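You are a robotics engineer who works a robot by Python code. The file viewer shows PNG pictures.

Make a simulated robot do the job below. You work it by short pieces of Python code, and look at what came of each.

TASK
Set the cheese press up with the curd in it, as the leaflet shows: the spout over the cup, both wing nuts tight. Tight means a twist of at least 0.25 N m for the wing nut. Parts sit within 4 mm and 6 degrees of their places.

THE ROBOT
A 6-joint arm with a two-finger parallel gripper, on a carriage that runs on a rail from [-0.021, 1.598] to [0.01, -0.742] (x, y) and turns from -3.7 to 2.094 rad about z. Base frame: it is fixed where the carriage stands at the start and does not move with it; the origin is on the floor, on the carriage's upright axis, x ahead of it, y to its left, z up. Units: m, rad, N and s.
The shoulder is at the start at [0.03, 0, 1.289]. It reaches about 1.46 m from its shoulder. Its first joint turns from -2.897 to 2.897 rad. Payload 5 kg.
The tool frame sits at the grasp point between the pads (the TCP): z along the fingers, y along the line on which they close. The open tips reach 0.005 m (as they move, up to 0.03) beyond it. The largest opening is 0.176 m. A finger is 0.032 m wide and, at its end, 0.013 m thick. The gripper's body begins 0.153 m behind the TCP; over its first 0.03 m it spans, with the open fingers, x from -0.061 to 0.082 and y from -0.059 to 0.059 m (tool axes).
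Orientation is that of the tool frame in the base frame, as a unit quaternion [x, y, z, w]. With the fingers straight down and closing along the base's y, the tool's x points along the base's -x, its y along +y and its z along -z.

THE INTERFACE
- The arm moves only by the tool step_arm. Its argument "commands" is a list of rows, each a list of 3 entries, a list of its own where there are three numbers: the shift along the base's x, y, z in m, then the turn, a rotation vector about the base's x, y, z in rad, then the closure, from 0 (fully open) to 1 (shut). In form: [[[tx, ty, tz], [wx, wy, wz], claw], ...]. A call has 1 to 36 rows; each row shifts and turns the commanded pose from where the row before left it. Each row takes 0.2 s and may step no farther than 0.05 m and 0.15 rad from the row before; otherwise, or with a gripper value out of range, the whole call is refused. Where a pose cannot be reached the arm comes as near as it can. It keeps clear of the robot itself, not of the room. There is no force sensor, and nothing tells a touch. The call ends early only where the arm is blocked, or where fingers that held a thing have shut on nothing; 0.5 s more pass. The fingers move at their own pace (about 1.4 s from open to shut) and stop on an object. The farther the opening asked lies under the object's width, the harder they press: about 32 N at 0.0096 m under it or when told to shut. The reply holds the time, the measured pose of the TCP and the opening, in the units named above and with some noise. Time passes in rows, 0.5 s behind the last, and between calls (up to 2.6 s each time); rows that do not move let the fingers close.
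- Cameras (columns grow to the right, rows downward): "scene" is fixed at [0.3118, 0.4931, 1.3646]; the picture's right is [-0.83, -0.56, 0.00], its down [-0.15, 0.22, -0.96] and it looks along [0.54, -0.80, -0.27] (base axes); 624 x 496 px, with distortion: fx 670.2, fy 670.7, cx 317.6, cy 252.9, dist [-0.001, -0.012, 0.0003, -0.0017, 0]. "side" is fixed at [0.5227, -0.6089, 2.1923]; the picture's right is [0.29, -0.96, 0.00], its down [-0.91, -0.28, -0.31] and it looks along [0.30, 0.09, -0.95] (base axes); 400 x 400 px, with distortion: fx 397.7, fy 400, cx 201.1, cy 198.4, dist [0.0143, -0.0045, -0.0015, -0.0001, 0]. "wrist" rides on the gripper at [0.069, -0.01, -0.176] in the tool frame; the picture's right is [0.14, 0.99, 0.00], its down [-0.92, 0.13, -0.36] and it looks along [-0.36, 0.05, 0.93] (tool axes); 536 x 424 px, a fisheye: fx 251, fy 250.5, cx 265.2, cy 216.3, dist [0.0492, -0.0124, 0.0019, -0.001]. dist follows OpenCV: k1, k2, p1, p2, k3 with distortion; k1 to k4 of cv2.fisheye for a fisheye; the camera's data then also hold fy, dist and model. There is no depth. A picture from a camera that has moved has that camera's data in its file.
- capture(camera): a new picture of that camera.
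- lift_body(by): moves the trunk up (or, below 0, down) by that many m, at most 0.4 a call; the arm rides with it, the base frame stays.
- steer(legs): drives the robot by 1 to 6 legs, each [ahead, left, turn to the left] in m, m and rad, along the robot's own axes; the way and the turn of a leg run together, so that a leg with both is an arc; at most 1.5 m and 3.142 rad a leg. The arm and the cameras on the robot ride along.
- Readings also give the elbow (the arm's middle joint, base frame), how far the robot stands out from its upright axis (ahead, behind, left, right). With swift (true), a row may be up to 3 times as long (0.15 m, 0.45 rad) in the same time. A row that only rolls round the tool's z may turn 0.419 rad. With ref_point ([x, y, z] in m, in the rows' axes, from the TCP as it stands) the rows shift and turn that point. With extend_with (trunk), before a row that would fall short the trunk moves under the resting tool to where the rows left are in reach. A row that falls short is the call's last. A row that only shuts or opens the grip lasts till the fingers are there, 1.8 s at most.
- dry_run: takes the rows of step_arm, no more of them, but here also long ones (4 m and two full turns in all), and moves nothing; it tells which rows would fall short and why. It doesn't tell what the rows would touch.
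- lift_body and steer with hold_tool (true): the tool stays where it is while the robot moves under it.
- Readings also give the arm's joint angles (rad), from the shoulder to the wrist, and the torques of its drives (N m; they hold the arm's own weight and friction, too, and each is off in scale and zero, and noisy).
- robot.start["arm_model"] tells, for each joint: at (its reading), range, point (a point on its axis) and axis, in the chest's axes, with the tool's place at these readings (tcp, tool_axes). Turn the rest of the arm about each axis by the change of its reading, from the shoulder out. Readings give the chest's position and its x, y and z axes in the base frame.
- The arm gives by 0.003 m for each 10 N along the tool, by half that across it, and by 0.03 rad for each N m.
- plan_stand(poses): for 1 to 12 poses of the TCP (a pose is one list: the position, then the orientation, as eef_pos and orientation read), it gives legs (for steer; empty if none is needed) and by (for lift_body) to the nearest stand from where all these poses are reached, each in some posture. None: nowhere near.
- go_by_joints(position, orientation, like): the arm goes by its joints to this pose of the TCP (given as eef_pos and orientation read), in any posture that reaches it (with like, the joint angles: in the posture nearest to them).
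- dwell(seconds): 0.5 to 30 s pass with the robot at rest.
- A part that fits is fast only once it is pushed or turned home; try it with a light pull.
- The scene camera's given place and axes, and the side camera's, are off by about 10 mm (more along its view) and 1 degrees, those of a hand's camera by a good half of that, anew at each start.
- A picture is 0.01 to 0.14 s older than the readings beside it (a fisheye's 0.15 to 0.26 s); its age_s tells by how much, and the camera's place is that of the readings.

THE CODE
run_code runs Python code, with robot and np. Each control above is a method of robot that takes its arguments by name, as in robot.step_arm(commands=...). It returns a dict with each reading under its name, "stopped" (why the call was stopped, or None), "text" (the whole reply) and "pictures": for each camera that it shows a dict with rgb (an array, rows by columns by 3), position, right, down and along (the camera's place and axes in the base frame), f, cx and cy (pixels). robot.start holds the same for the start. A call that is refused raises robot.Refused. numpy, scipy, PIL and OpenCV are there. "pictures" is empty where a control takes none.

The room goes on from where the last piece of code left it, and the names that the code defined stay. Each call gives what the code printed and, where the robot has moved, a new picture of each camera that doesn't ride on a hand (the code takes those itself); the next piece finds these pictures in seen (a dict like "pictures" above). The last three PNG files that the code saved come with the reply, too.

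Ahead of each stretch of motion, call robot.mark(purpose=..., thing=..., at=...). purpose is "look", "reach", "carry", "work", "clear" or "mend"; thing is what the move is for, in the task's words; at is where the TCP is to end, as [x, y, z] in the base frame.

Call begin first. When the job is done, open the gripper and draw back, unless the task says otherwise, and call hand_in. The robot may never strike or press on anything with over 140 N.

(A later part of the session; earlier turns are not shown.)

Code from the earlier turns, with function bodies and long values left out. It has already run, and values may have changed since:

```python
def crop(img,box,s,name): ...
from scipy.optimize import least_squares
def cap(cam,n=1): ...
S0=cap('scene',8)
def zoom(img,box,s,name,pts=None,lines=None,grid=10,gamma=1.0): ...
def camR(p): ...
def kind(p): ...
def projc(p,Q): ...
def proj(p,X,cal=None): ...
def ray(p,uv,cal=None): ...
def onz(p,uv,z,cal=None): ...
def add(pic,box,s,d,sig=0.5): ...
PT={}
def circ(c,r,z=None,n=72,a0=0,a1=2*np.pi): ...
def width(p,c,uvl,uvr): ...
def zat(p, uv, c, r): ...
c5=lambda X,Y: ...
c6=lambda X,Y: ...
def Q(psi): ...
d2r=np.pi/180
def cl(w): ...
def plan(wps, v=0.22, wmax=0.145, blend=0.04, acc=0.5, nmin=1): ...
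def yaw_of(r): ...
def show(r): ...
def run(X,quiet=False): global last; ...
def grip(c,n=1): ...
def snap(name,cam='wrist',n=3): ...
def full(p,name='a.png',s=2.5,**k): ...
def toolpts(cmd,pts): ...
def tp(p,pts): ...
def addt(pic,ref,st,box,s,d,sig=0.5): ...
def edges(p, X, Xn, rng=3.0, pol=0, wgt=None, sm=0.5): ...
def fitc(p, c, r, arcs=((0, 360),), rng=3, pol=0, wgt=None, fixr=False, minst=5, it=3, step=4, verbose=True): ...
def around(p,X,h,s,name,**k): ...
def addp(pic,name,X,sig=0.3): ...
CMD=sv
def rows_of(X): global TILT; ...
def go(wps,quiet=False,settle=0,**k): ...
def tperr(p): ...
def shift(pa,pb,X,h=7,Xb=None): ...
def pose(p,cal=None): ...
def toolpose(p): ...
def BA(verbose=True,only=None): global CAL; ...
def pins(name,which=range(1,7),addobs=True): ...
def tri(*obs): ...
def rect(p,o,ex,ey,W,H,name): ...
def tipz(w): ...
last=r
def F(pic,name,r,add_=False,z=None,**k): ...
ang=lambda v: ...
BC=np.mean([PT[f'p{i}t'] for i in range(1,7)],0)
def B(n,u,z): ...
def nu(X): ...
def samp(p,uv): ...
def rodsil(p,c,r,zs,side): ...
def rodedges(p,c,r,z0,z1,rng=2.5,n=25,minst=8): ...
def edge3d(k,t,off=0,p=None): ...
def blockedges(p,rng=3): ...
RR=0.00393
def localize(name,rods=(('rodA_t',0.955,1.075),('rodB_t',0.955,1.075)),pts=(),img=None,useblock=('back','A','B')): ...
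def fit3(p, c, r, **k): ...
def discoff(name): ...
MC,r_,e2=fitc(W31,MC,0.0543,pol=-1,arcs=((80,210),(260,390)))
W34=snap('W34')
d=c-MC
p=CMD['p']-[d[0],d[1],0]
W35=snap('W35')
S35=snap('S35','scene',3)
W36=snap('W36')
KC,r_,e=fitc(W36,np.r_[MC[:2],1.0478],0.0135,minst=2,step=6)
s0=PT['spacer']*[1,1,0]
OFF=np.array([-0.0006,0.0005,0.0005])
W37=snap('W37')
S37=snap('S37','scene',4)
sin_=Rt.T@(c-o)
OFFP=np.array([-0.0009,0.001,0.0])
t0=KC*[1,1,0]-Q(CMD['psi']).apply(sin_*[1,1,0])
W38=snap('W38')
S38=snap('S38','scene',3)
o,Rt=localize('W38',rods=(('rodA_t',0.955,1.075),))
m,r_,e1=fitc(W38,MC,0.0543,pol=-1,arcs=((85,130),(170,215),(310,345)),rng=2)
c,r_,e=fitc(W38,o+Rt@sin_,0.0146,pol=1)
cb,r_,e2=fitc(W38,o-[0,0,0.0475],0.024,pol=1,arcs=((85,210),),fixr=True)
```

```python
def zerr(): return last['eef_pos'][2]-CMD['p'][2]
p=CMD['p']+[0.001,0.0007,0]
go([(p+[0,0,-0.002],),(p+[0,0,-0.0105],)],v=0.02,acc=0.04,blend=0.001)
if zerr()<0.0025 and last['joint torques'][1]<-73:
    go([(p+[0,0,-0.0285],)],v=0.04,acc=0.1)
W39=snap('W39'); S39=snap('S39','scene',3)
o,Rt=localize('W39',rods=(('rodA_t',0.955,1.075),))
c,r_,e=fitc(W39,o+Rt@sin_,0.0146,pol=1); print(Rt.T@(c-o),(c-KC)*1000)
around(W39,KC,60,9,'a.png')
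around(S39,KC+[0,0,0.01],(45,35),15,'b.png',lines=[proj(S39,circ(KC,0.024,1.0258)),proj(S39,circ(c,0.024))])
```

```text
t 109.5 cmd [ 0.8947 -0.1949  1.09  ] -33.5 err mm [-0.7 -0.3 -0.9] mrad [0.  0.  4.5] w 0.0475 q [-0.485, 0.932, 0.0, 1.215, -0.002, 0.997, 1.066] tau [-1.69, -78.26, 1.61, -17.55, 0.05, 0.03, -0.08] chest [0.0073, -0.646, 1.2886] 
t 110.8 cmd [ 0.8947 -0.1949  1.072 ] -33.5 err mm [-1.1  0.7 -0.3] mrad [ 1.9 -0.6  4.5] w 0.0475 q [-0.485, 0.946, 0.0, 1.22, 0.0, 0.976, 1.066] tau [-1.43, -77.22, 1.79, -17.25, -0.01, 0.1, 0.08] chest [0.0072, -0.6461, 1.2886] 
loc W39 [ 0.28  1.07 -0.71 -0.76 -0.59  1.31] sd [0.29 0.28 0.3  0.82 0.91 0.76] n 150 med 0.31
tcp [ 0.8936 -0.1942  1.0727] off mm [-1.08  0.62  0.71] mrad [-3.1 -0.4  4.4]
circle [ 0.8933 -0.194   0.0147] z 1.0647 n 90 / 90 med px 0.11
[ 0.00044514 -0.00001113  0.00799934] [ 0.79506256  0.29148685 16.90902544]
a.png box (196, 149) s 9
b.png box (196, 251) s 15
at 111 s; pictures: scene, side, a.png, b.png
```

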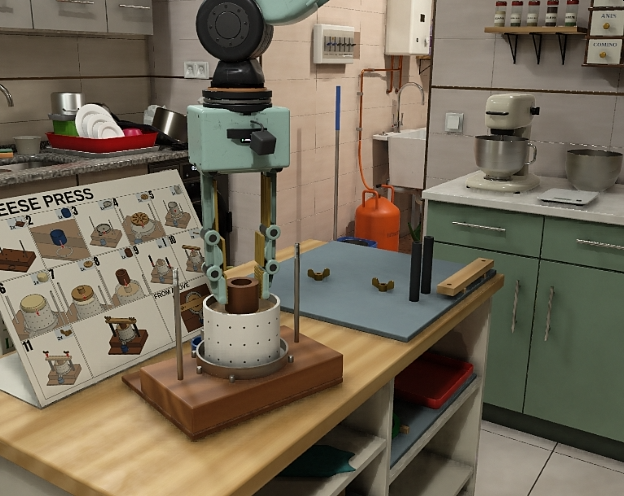

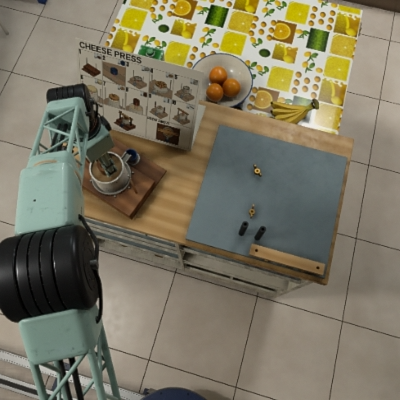

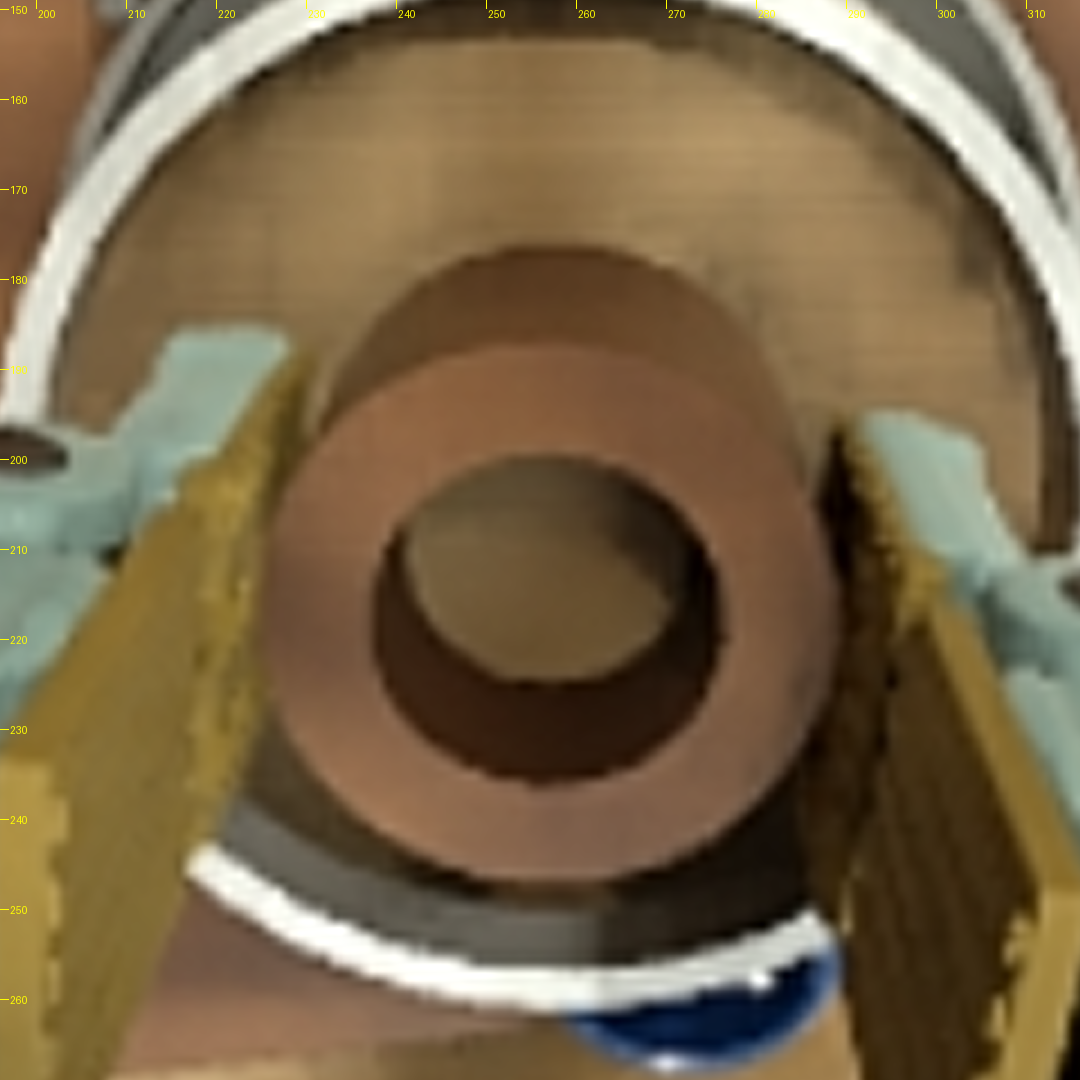

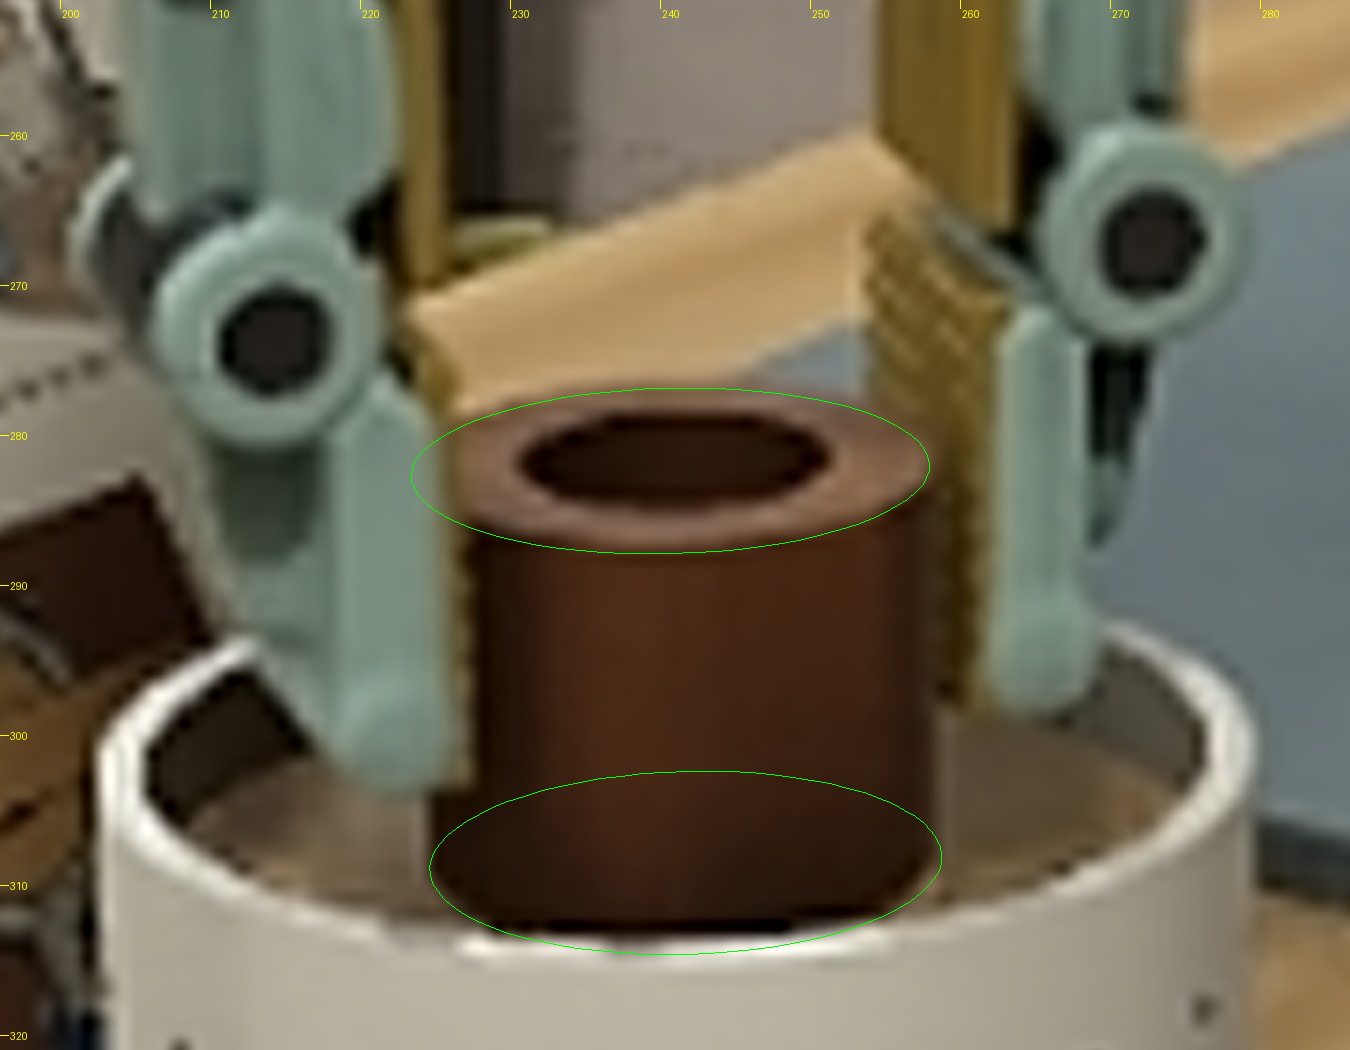

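```python
go([(CMD['p']+[-0.0002,0,-0.001],)],v=0.02,acc=0.1)
robot.mark(purpose='clear',thing='spacer',at=[0.893,-0.194,1.16])
grip(cl(0.06))
W40=snap('W40'); o,Rt=localize('W40',rods=(('rodA_t',0.955,1.075),)); SC,r_,e=fitc(W40,np.r_[KC[:2],1.0655],0.0147,pol=1); print((SC-BC)*1000)
s0=PT['sl1']*[1,1,0]; OFF=np.array([-0.0002,0.0005,0.0005])
robot.mark(purpose='reach',thing='first sleeve',at=[0.8446,-0.6619,1.0245])
go([(CMD['p']*[1,1,0]+[0,0,1.165],),((0.87,-0.42,1.165),5,cl(0.05)),(s0+[0,0,1.12]-OFF,45,cl(0.038)),(s0+[0,0,1.0245]-OFF,)],v=0.22,acc=0.3,blend=[0.025,0.05,0.04],settle=1)
W41=snap('W41'); S41=snap('S41','scene',3); o,Rt=tperr(W41)
c,r_,e=fitc(W41,PT['sl1'],0.0046,pol=1,step=10,minst=2); print(c-o,Rt.T@(c-o))
full(W41,pts=np.r_[e,proj(W41,np.array(list(PT.values())))])
around(S41,KC+[0,0,0.01],(45,35),15,'b.png',lines=[proj(S41,circ(SC,0.024))])
```

```text
t 111.5 cmd [ 0.8945 -0.1949  1.071 ] -33.5 err mm [-0.9  0.7  0.2] mrad [ 1.9 -0.6  4.5] w 0.0475 q [-0.485, 0.946, 0.0, 1.222, 0.0, 0.974, 1.066] tau [-0.75, -72.69, 1.67, -14.84, -0.04, 0.76, -0.06] chest [0.0072, -0.6461, 1.2886] 
t 112.3 cmd [ 0.8945 -0.1949  1.071 ] -33.5 err mm [-1.  -0.7 -0.1] mrad [ 1.9 -0.6  4.5] w 0.0596 q [-0.485, 0.948, 0.0, 1.223, 0.0, 0.97, 1.066] tau [-1.5, -77.59, 1.73, -16.98, -0.02, 0.06, -0.09] chest [0.0073, -0.6461, 1.2885] 
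loc W40 [-0.86  0.05 -1.62 -1.6  -0.13  1.19] sd [0.29 0.28 0.32 0.83 0.92 0.77] n 149 med 0.33
tcp [ 0.8936 -0.1945  1.0702] off mm [-0.96  0.33 -0.84] mrad [-1.5 -0.6  5.1]
circle [ 0.8929 -0.1941  0.0146] z 1.0655 n 90 / 90 med px 0.11
[  -0.50851851   -0.03049299 1065.5       ]
t 116.7 cmd [ 0.8448 -0.6624  1.024 ] 45.0 err mm [-0.7  1.1 -1.4] mrad [0.  0.  3.1] w 0.0373 q [0.019, 0.794, 0.0, 1.724, -0.002, 0.621, -0.805] tau [-1.96, -67.66, 1.24, -12.43, -0.02, -0.09, -0.05] chest [0.0073, -0.646, 1.2886] 
tcp [ 0.845  -0.6623  1.0235] off mm [ 0.2   0.04 -0.48] mrad [-0.3 -0.9  3.7]
circle [ 0.844  -0.6604  0.0045] z 1.0276 n 36 / 36 med px 0.09
[-0.00092954  0.0019555   0.00409926] [-0.00073464  0.0020339  -0.00410066]
b.png box (196, 251) s 15
at 117 s; pictures: scene, side, a.png, b.png
```

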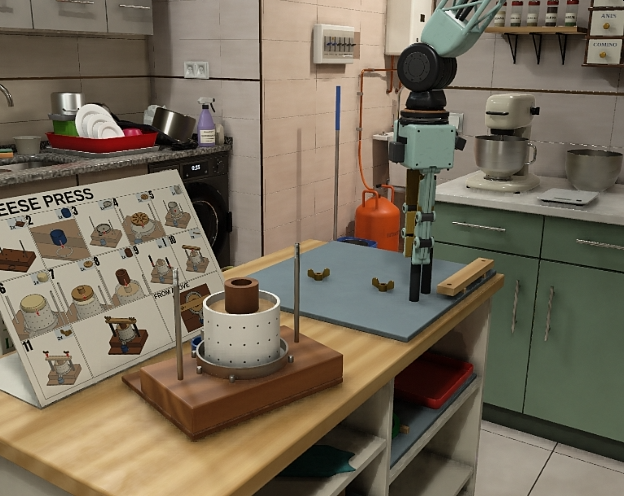

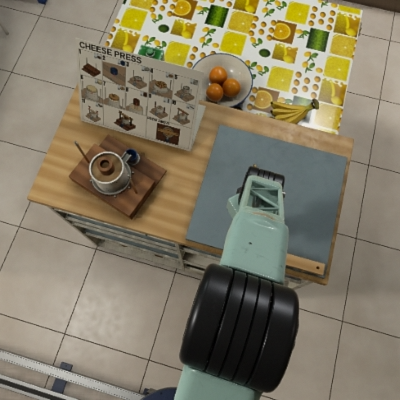

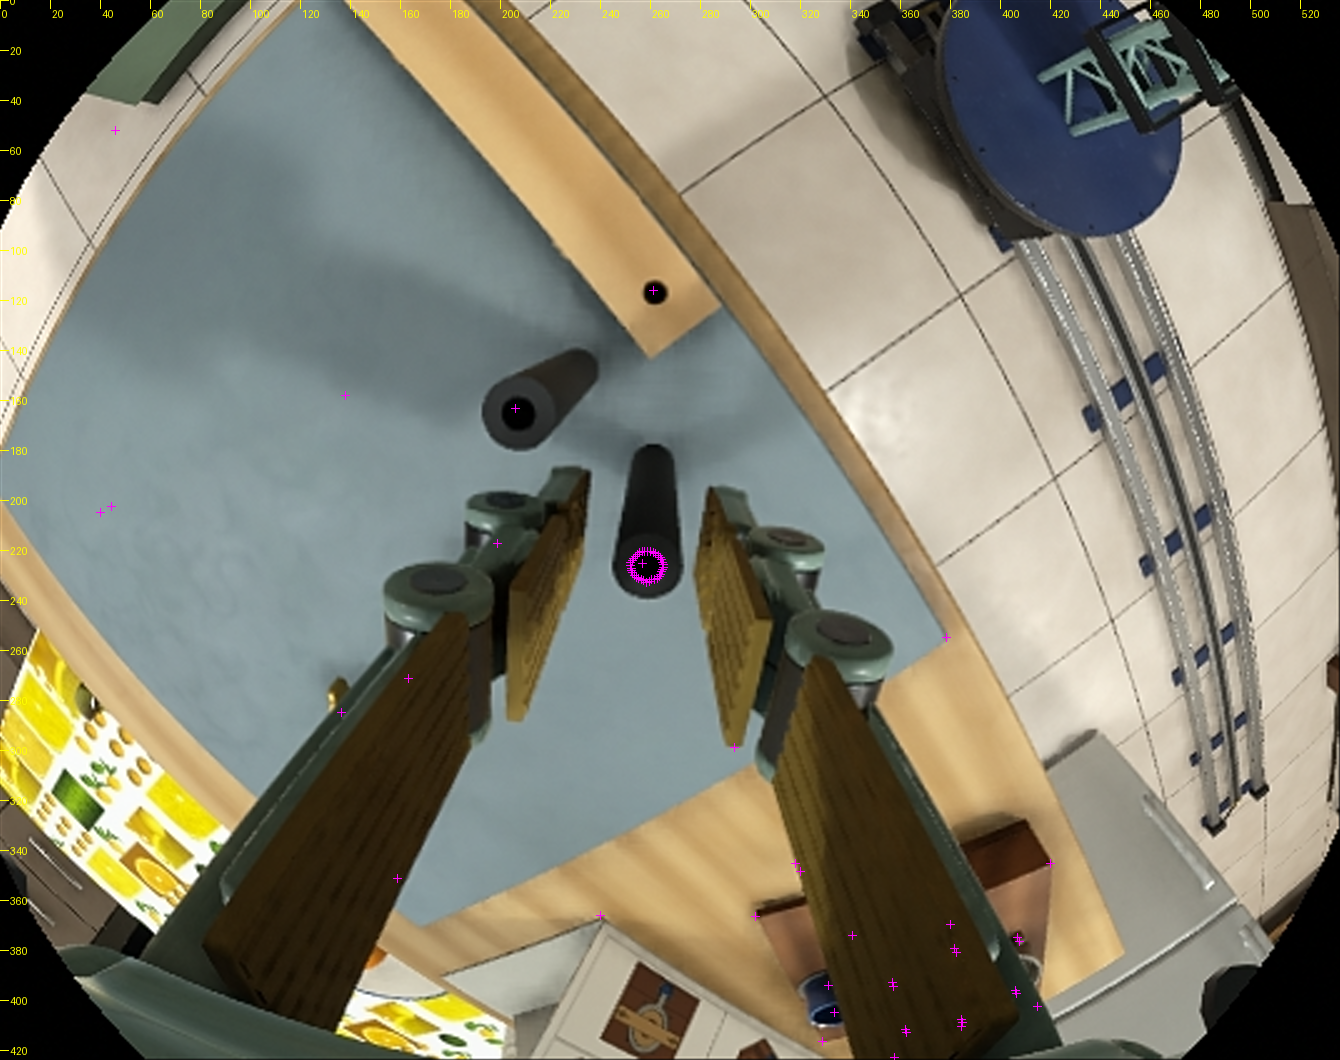

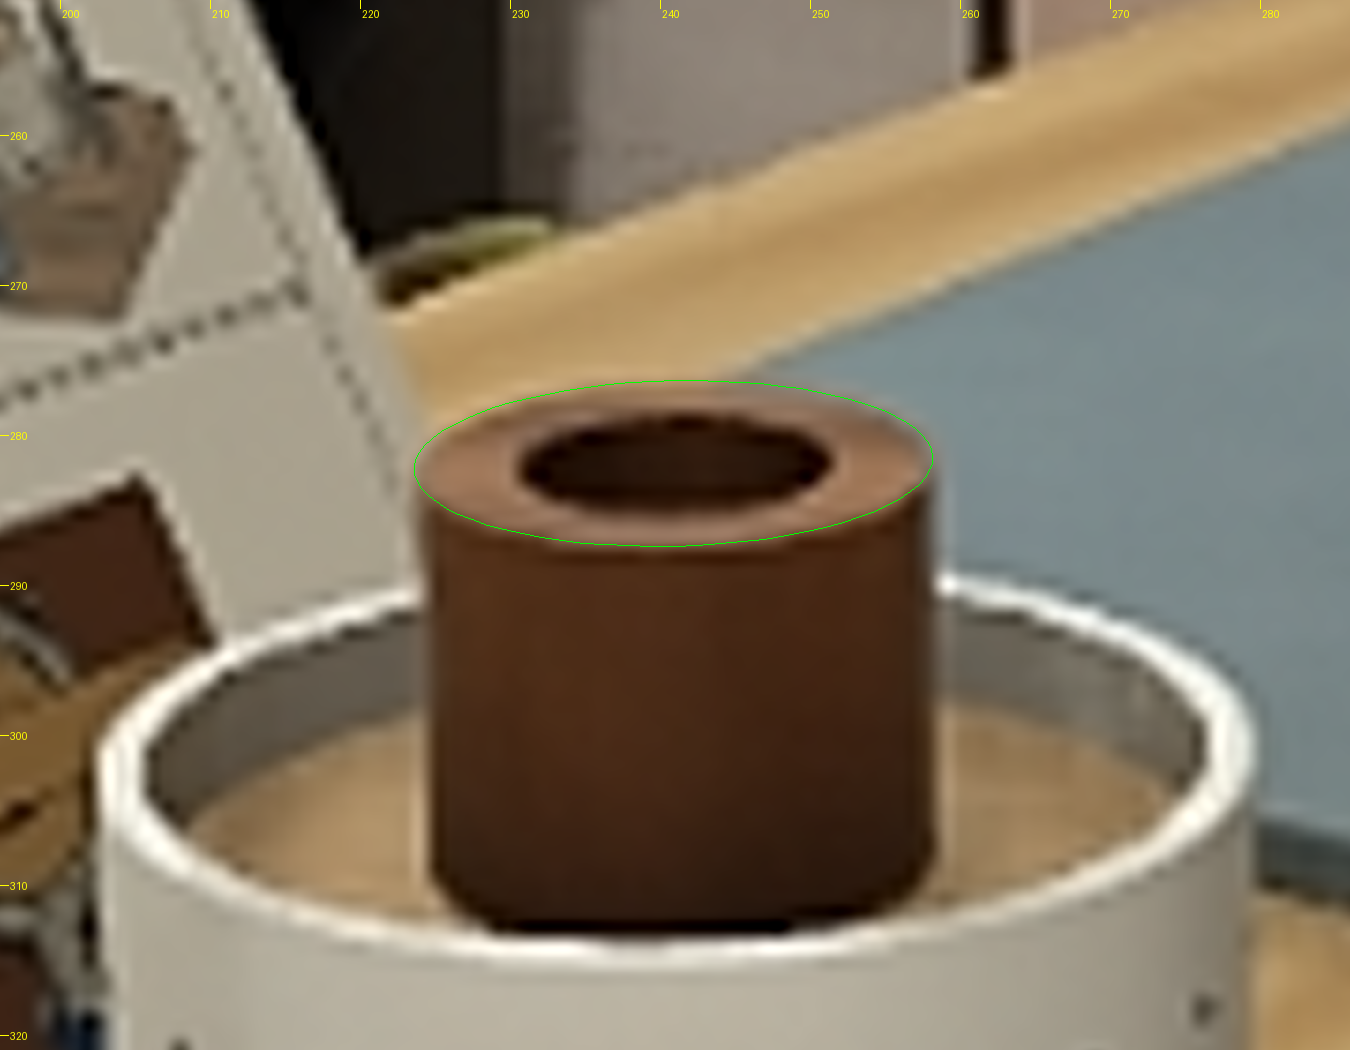

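```python
def closeat(d,c=1.0):
    x=np.r_[CMD['p'],CMD['psi'],CMD['c']]; return run(np.array([x,x+[d[0],d[1],d[2],0,c-x[4]]]))
closeat([-0.0009,0.0018,0])
W42=snap('W42'); o,Rt=tperr(W42)
def cylfit(p,c,r,z0,z1,rng=2.5,n=20,minst=8,freer=True):
    # sideways offset of an upright cylinder's axis, seen from this camera; returns axis point, sideways direction, radius
    d=np.array(c)-pose(p)[0]; d=np.array([-d[1],d[0],0])/np.hypot(*d[:2]); x=np.zeros(2)
    for it in range(2):
        ed=rodedges(p,c+d*x[0],r+x[1],z0,z1,rng if it==0 else 1.2,n,minst)
        f=lambda x:np.concatenate([((proj(p,rodsil(p,c+d*x[0],r+x[1],zs,sd))-e)*nn).sum(1) for sd,zs,e,nn in ed]+[x*[1e-2,1e-2 if freer else 1e5]])
        x=least_squares(f,x,loss='cauchy',f_scale=.3,x_scale=1e-3).x
    return c+d*x[0],d,r+x[1],np.concatenate([e[2] for e in ed])
def sleevein(p):
    o,Rt=toolpose(p); a=p['cmd']['psi']/d2r+180
    ct,r_,e=fitc(p,o+[0,0,0.004],0.0046,pol=1,step=10,minst=2,verbose=False)
    cb,r_,e2=fitc(p,o+Rt@[0,0,0.114],0.0096,pol=1,arcs=((a-75,a+90),),step=6,fixr=True,verbose=False)
    print('sleeve in hand top',(Rt.T@(ct-o)*1000).round(2),'foot',(Rt.T@(cb-o)*1000).round(2)); return ct,cb,np.r_[e,e2]
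ct,cb,e=sleevein(W42); fb=Rt.T@(cb-o)
OFFP=np.array([-0.0012,0.0009,0.0]); t0=PT['rodA_t']*[1,1,0]-Q(CMD['psi']).apply(fb*[1,1,0])
robot.mark(purpose='carry',thing='first sleeve',at=[0.9212,-0.0973,1.063])
go([(CMD['p']*[1,1,0]+[0,0,1.10],),((0.86,-0.45,1.255),),(t0+[0,0,1.255]-OFFP,),(t0+[0,0,1.2245]-OFFP,)],v=0.18,acc=0.22,blend=[0.04,0.06,0.02],settle=2)
W43=snap('W43',n=4); S43=snap('S43','scene',6)
o,Rt=localize('W43',rods=(('rodB_t',0.955,1.075),),img='a.png')
ct,cb,e=sleevein(W43); print((cb-PT['rodA_t'])*1000)
around(W43,cb,45,11,'c.png',pts=e,lines=[proj(W43,circ(PT['rodA_b'],0.004)),proj(W43,circ(PT['rodA_t'],0.004))])
around(S43,PT['rodA_t']+[0,0,0.02],(30,45),14,'b.png',lines=[proj(S43,circ(cb,0.0096)),proj(S43,circ(PT['rodA_t'],0.004))])
```

```text
t 117.4 cmd [ 0.8439 -0.6606  1.024 ] 45.0 err mm [ 0.1 -0.9  0. ] mrad [-1.1 -2.6  3.1] w 0.0201 q [0.017, 0.792, 0.0, 1.726, -0.002, 0.62, -0.803] tau [-0.78, -66.83, 1.71, -12.81, -0.08, 0.1, 0.04] chest [0.0073, -0.646, 1.2886] 
tcp [ 0.8441 -0.6601  1.0243] off mm [0.23 0.46 0.34] mrad [-1.5 -3.   4.4]
sleeve in hand top [-0.39 -0.13 -4.  ] foot [  0.21   0.17 114.  ]
t 122.7 cmd [ 0.9227 -0.0982  1.2245] 45.0 err mm [0.9 1.3 0.8] mrad [0.  0.  0.5] w 0.0201 q [-0.555, 1.0, 0.0, 0.761, -0.002, 1.382, -0.23] tau [-1.29, -82.26, 2.08, -19.73, 0.03, 0.15, -0.05] chest [0.0073, -0.646, 1.2886] 
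loc W43 [ 0.27  0.37 -0.9   0.33 -0.5  -0.56] sd [0.37 0.43 0.5  0.86 0.84 0.86] n 150 med 0.17
tcp [ 0.9216 -0.0972  1.2247] off mm [-1.14  1.02  0.24] mrad [-2.4  0.6  2.3]
sleeve in hand top [-0.4  -0.09 -4.  ] foot [  0.06   0.07 114.  ]
[ 0.16387522 -0.10495078  5.8325912 ]
c.png box (214, 140) s 11
b.png box (144, 208) s 14
at 123 s; pictures: scene, side, a.png, c.png, b.png
```

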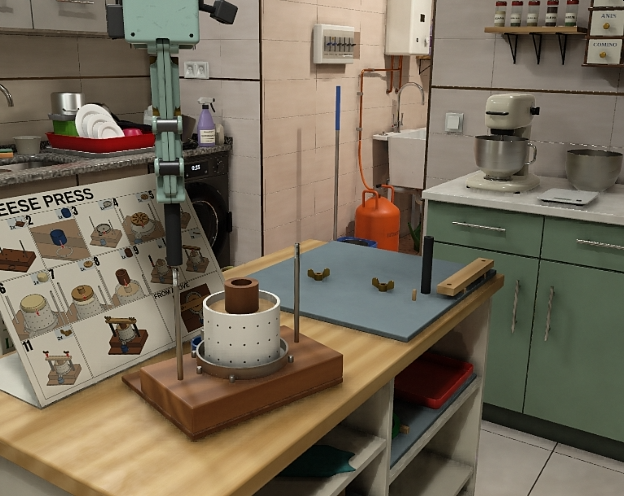

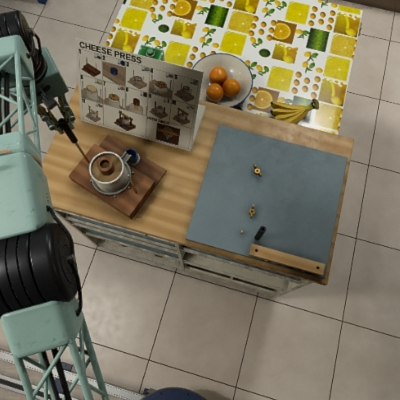

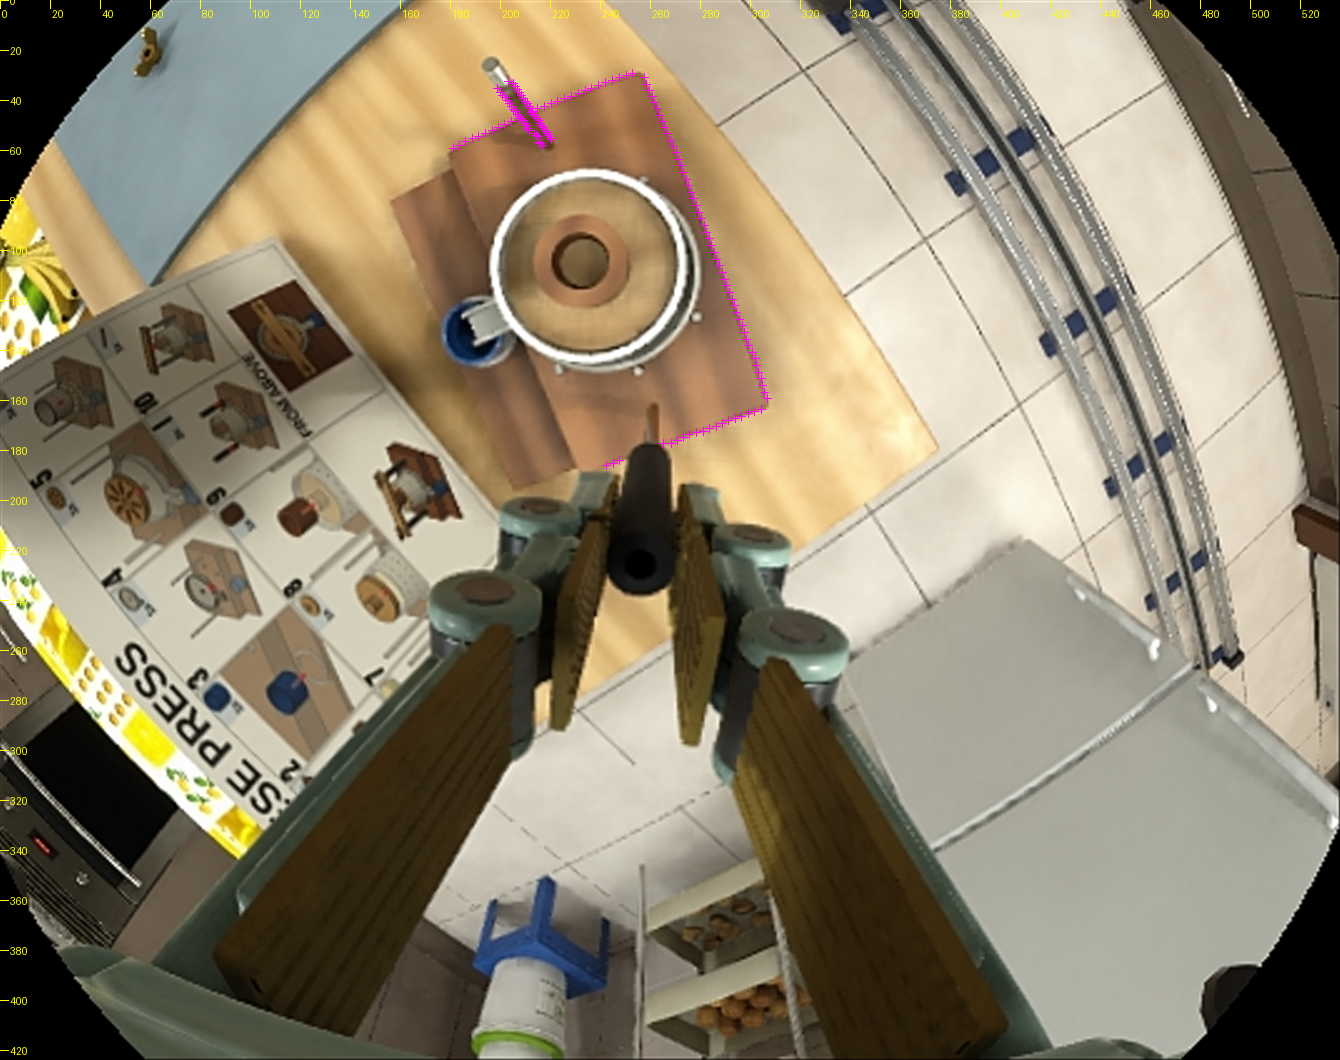

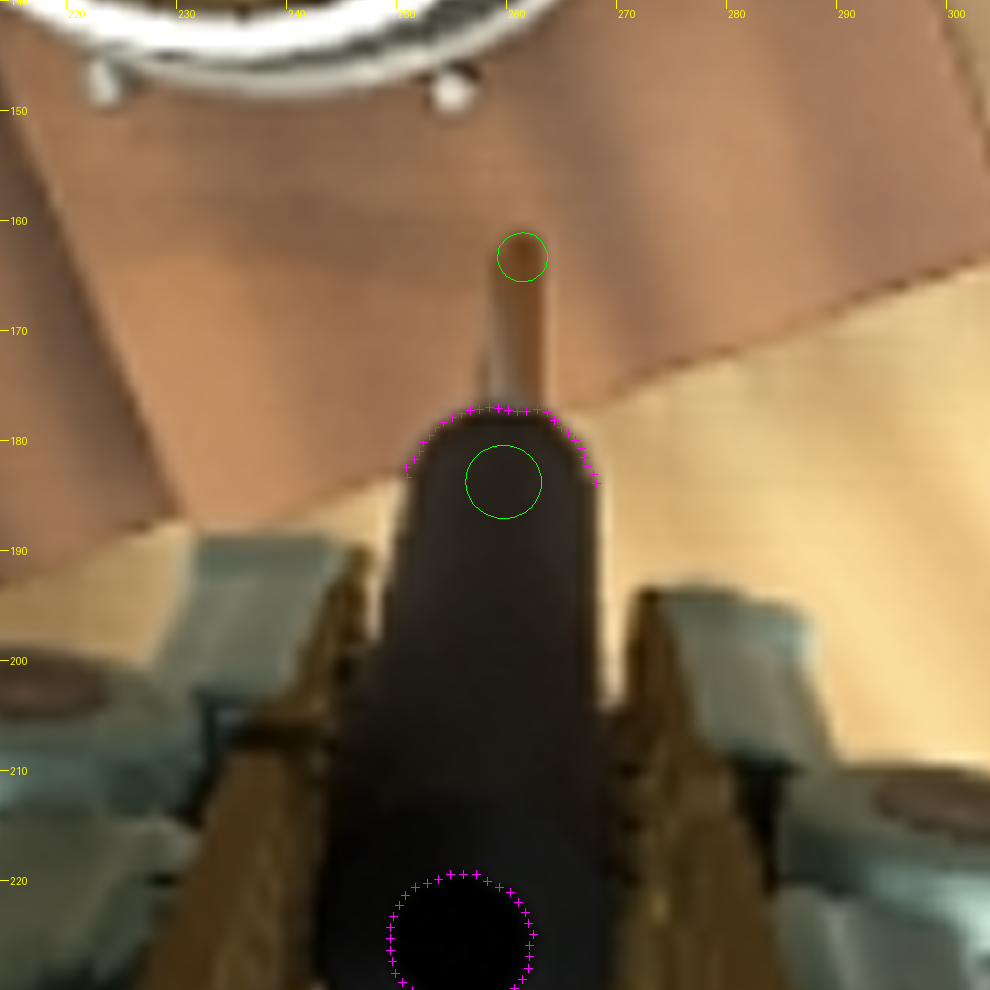

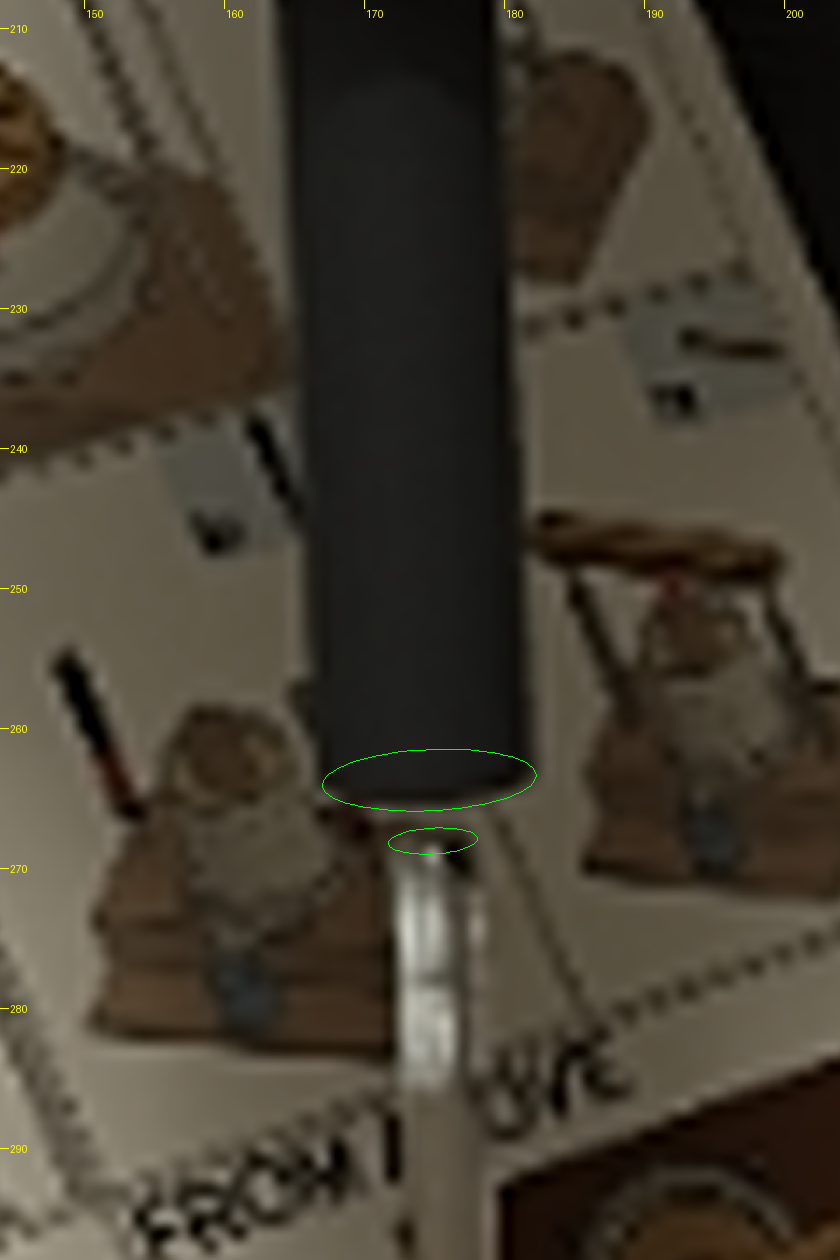

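```python
a1,d1,r1,_=cylfit(S43,cb,0.0096,cb[2]+0.004,cb[2]+0.03); a2,_,r2,_=cylfit(S0,PT['rodA_t'],RR,0.97,1.08)
print((a1-cb)@d1*1000,r1,(a2-PT['rodA_t'])@d1*1000,r2,'sleeve-rod',(a1-a2)@d1*1000,d1)
a3,d3,r3,_=cylfit(W43,PT['rodA_t'],RR,0.96,1.03,minst=4); print('wrist',(cb-a3)@d3*1000,d3,r3)
dd=np.linalg.solve(np.array([d1[:2],d3[:2]]),[(a1-a2)@d1,(cb-(a3+PT['rodA_t'])/2)@d3]); print(dd*1000)
p=CMD['p']-np.r_[dd*0.7,0]
go([(p+[0,0,-0.002],),(p+[0,0,-0.011],)],v=0.015,acc=0.03,blend=0.001)
S44=snap('S44','scene',4)
around(S44,PT['rodA_t']+[0,0,0.02],(30,45),14,'b.png',lines=[proj(S44,circ(cb+[0,0,-0.011],0.0096)),proj(S44,circ(PT['rodA_t'],0.004))])
```

```text
0.5511688523897216 0.009965240380424638 -0.030175832384380357 0.004044310052346222 sleeve-rod 0.6195671586363786 [0.69420752 0.71977491 0.        ]
wrist 0.19594392292138427 [-0.74221892  0.6701575   0.        ] 0.0039042718540888087
[0.41399956 0.46148532]
t 124.4 cmd [ 0.9224 -0.0985  1.2135] 45.0 err mm [-1.   0.3  0.3] mrad [0.  0.  0.5] w 0.0201 q [-0.555, 1.0, 0.0, 0.784, 0.0, 1.36, -0.232] tau [-1.71, -81.07, 1.3, -19.78, -0.13, -0.03, 0.05] chest [0.0073, -0.646, 1.2886] 
b.png box (144, 208) s 14
at 124 s; pictures: scene, side, b.png
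```

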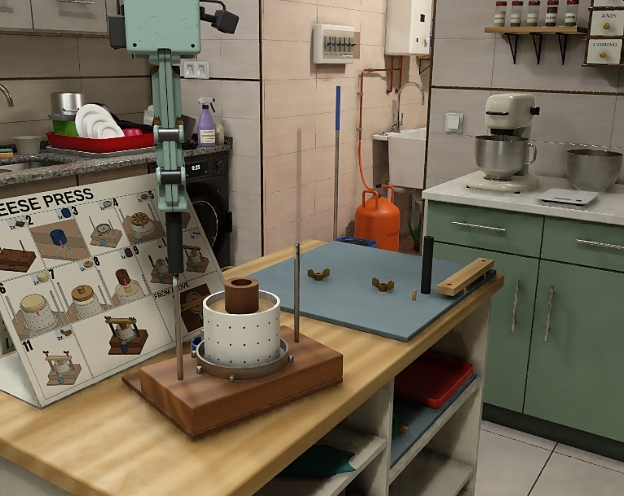

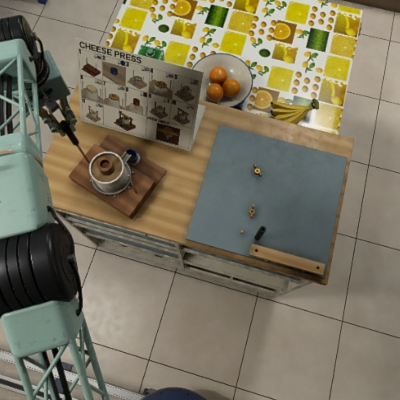

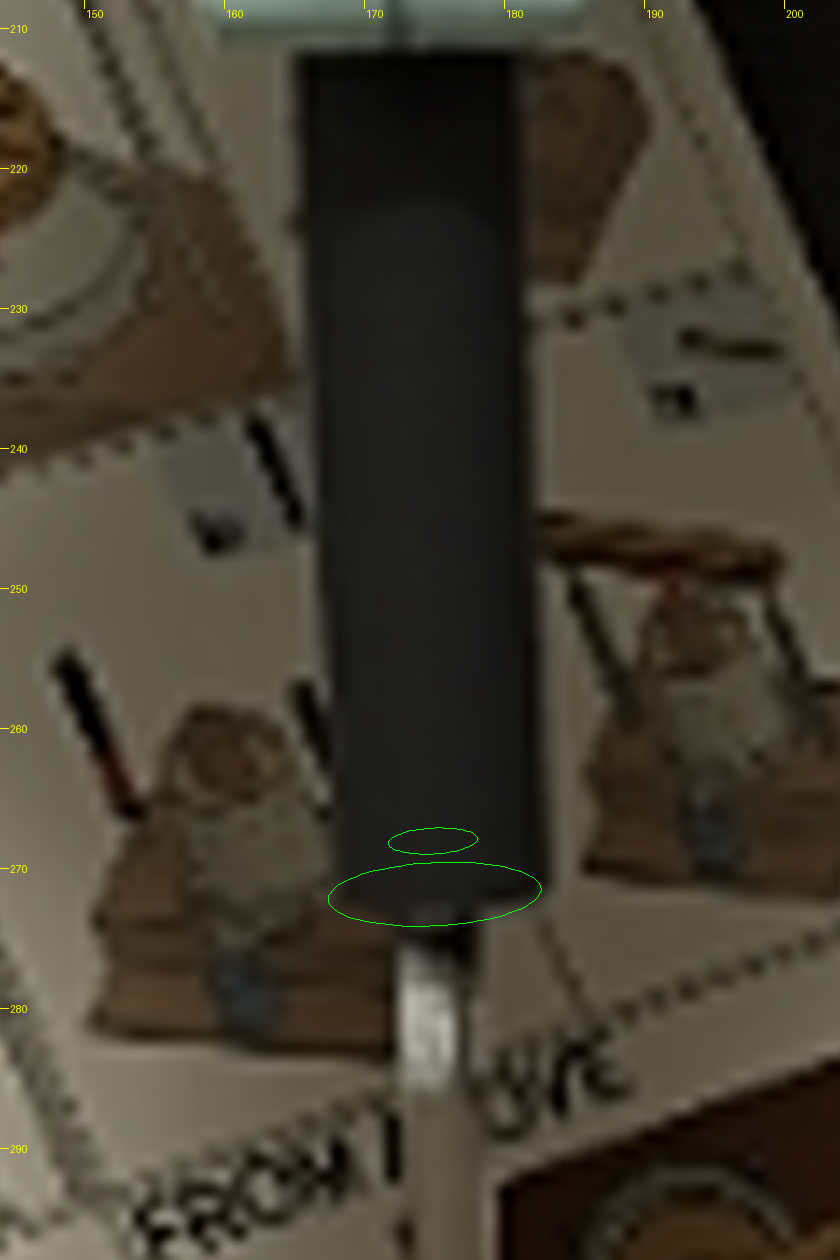

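```python
go([(CMD['p']+[0.0002,0.0002,-0.1522],)],v=0.07,acc=0.08)
W45=snap('W45'); S45=snap('S45','scene',4); o,Rt=localize('W45',rods=(('rodB_t',1.04,1.075),),img='a.png'); ct,cb,e=sleevein(W45)
around(S45,PT['rodA_b']+[0,0,0.06],(40,70),9,'b.png',lines=[proj(S45,circ(PT['rodA_t'],0.01,0.9485))])
```

```text
t 127.8 cmd [ 0.9226 -0.0983  1.0613] 45.0 err mm [-1.4 -1.2  1.3] mrad [-0.8  1.8  0.5] w 0.0201 q [-0.555, 1.084, 0.0, 0.923, -0.002, 1.136, -0.23] tau [1.62, -82.05, 1.23, -18.17, -0.94, 0.35, 0.02] chest [0.0071, -0.646, 1.2886] 
loc W45 [-0.94 -0.43  0.62 -0.33  0.52 -0.17] sd [0.29 0.34 0.35 0.92 0.93 0.84] n 78 med 0.16
tcp [ 0.9213 -0.099   1.0634] off mm [-1.3  -0.64  2.09] mrad [-1.5  3.5  1.2]
sleeve in hand top [ 0.61  0.76 -4.  ] foot [ -0.04   0.14 114.  ]
b.png box (138, 267) s 9
at 128 s; pictures: scene, side, a.png, b.png
```

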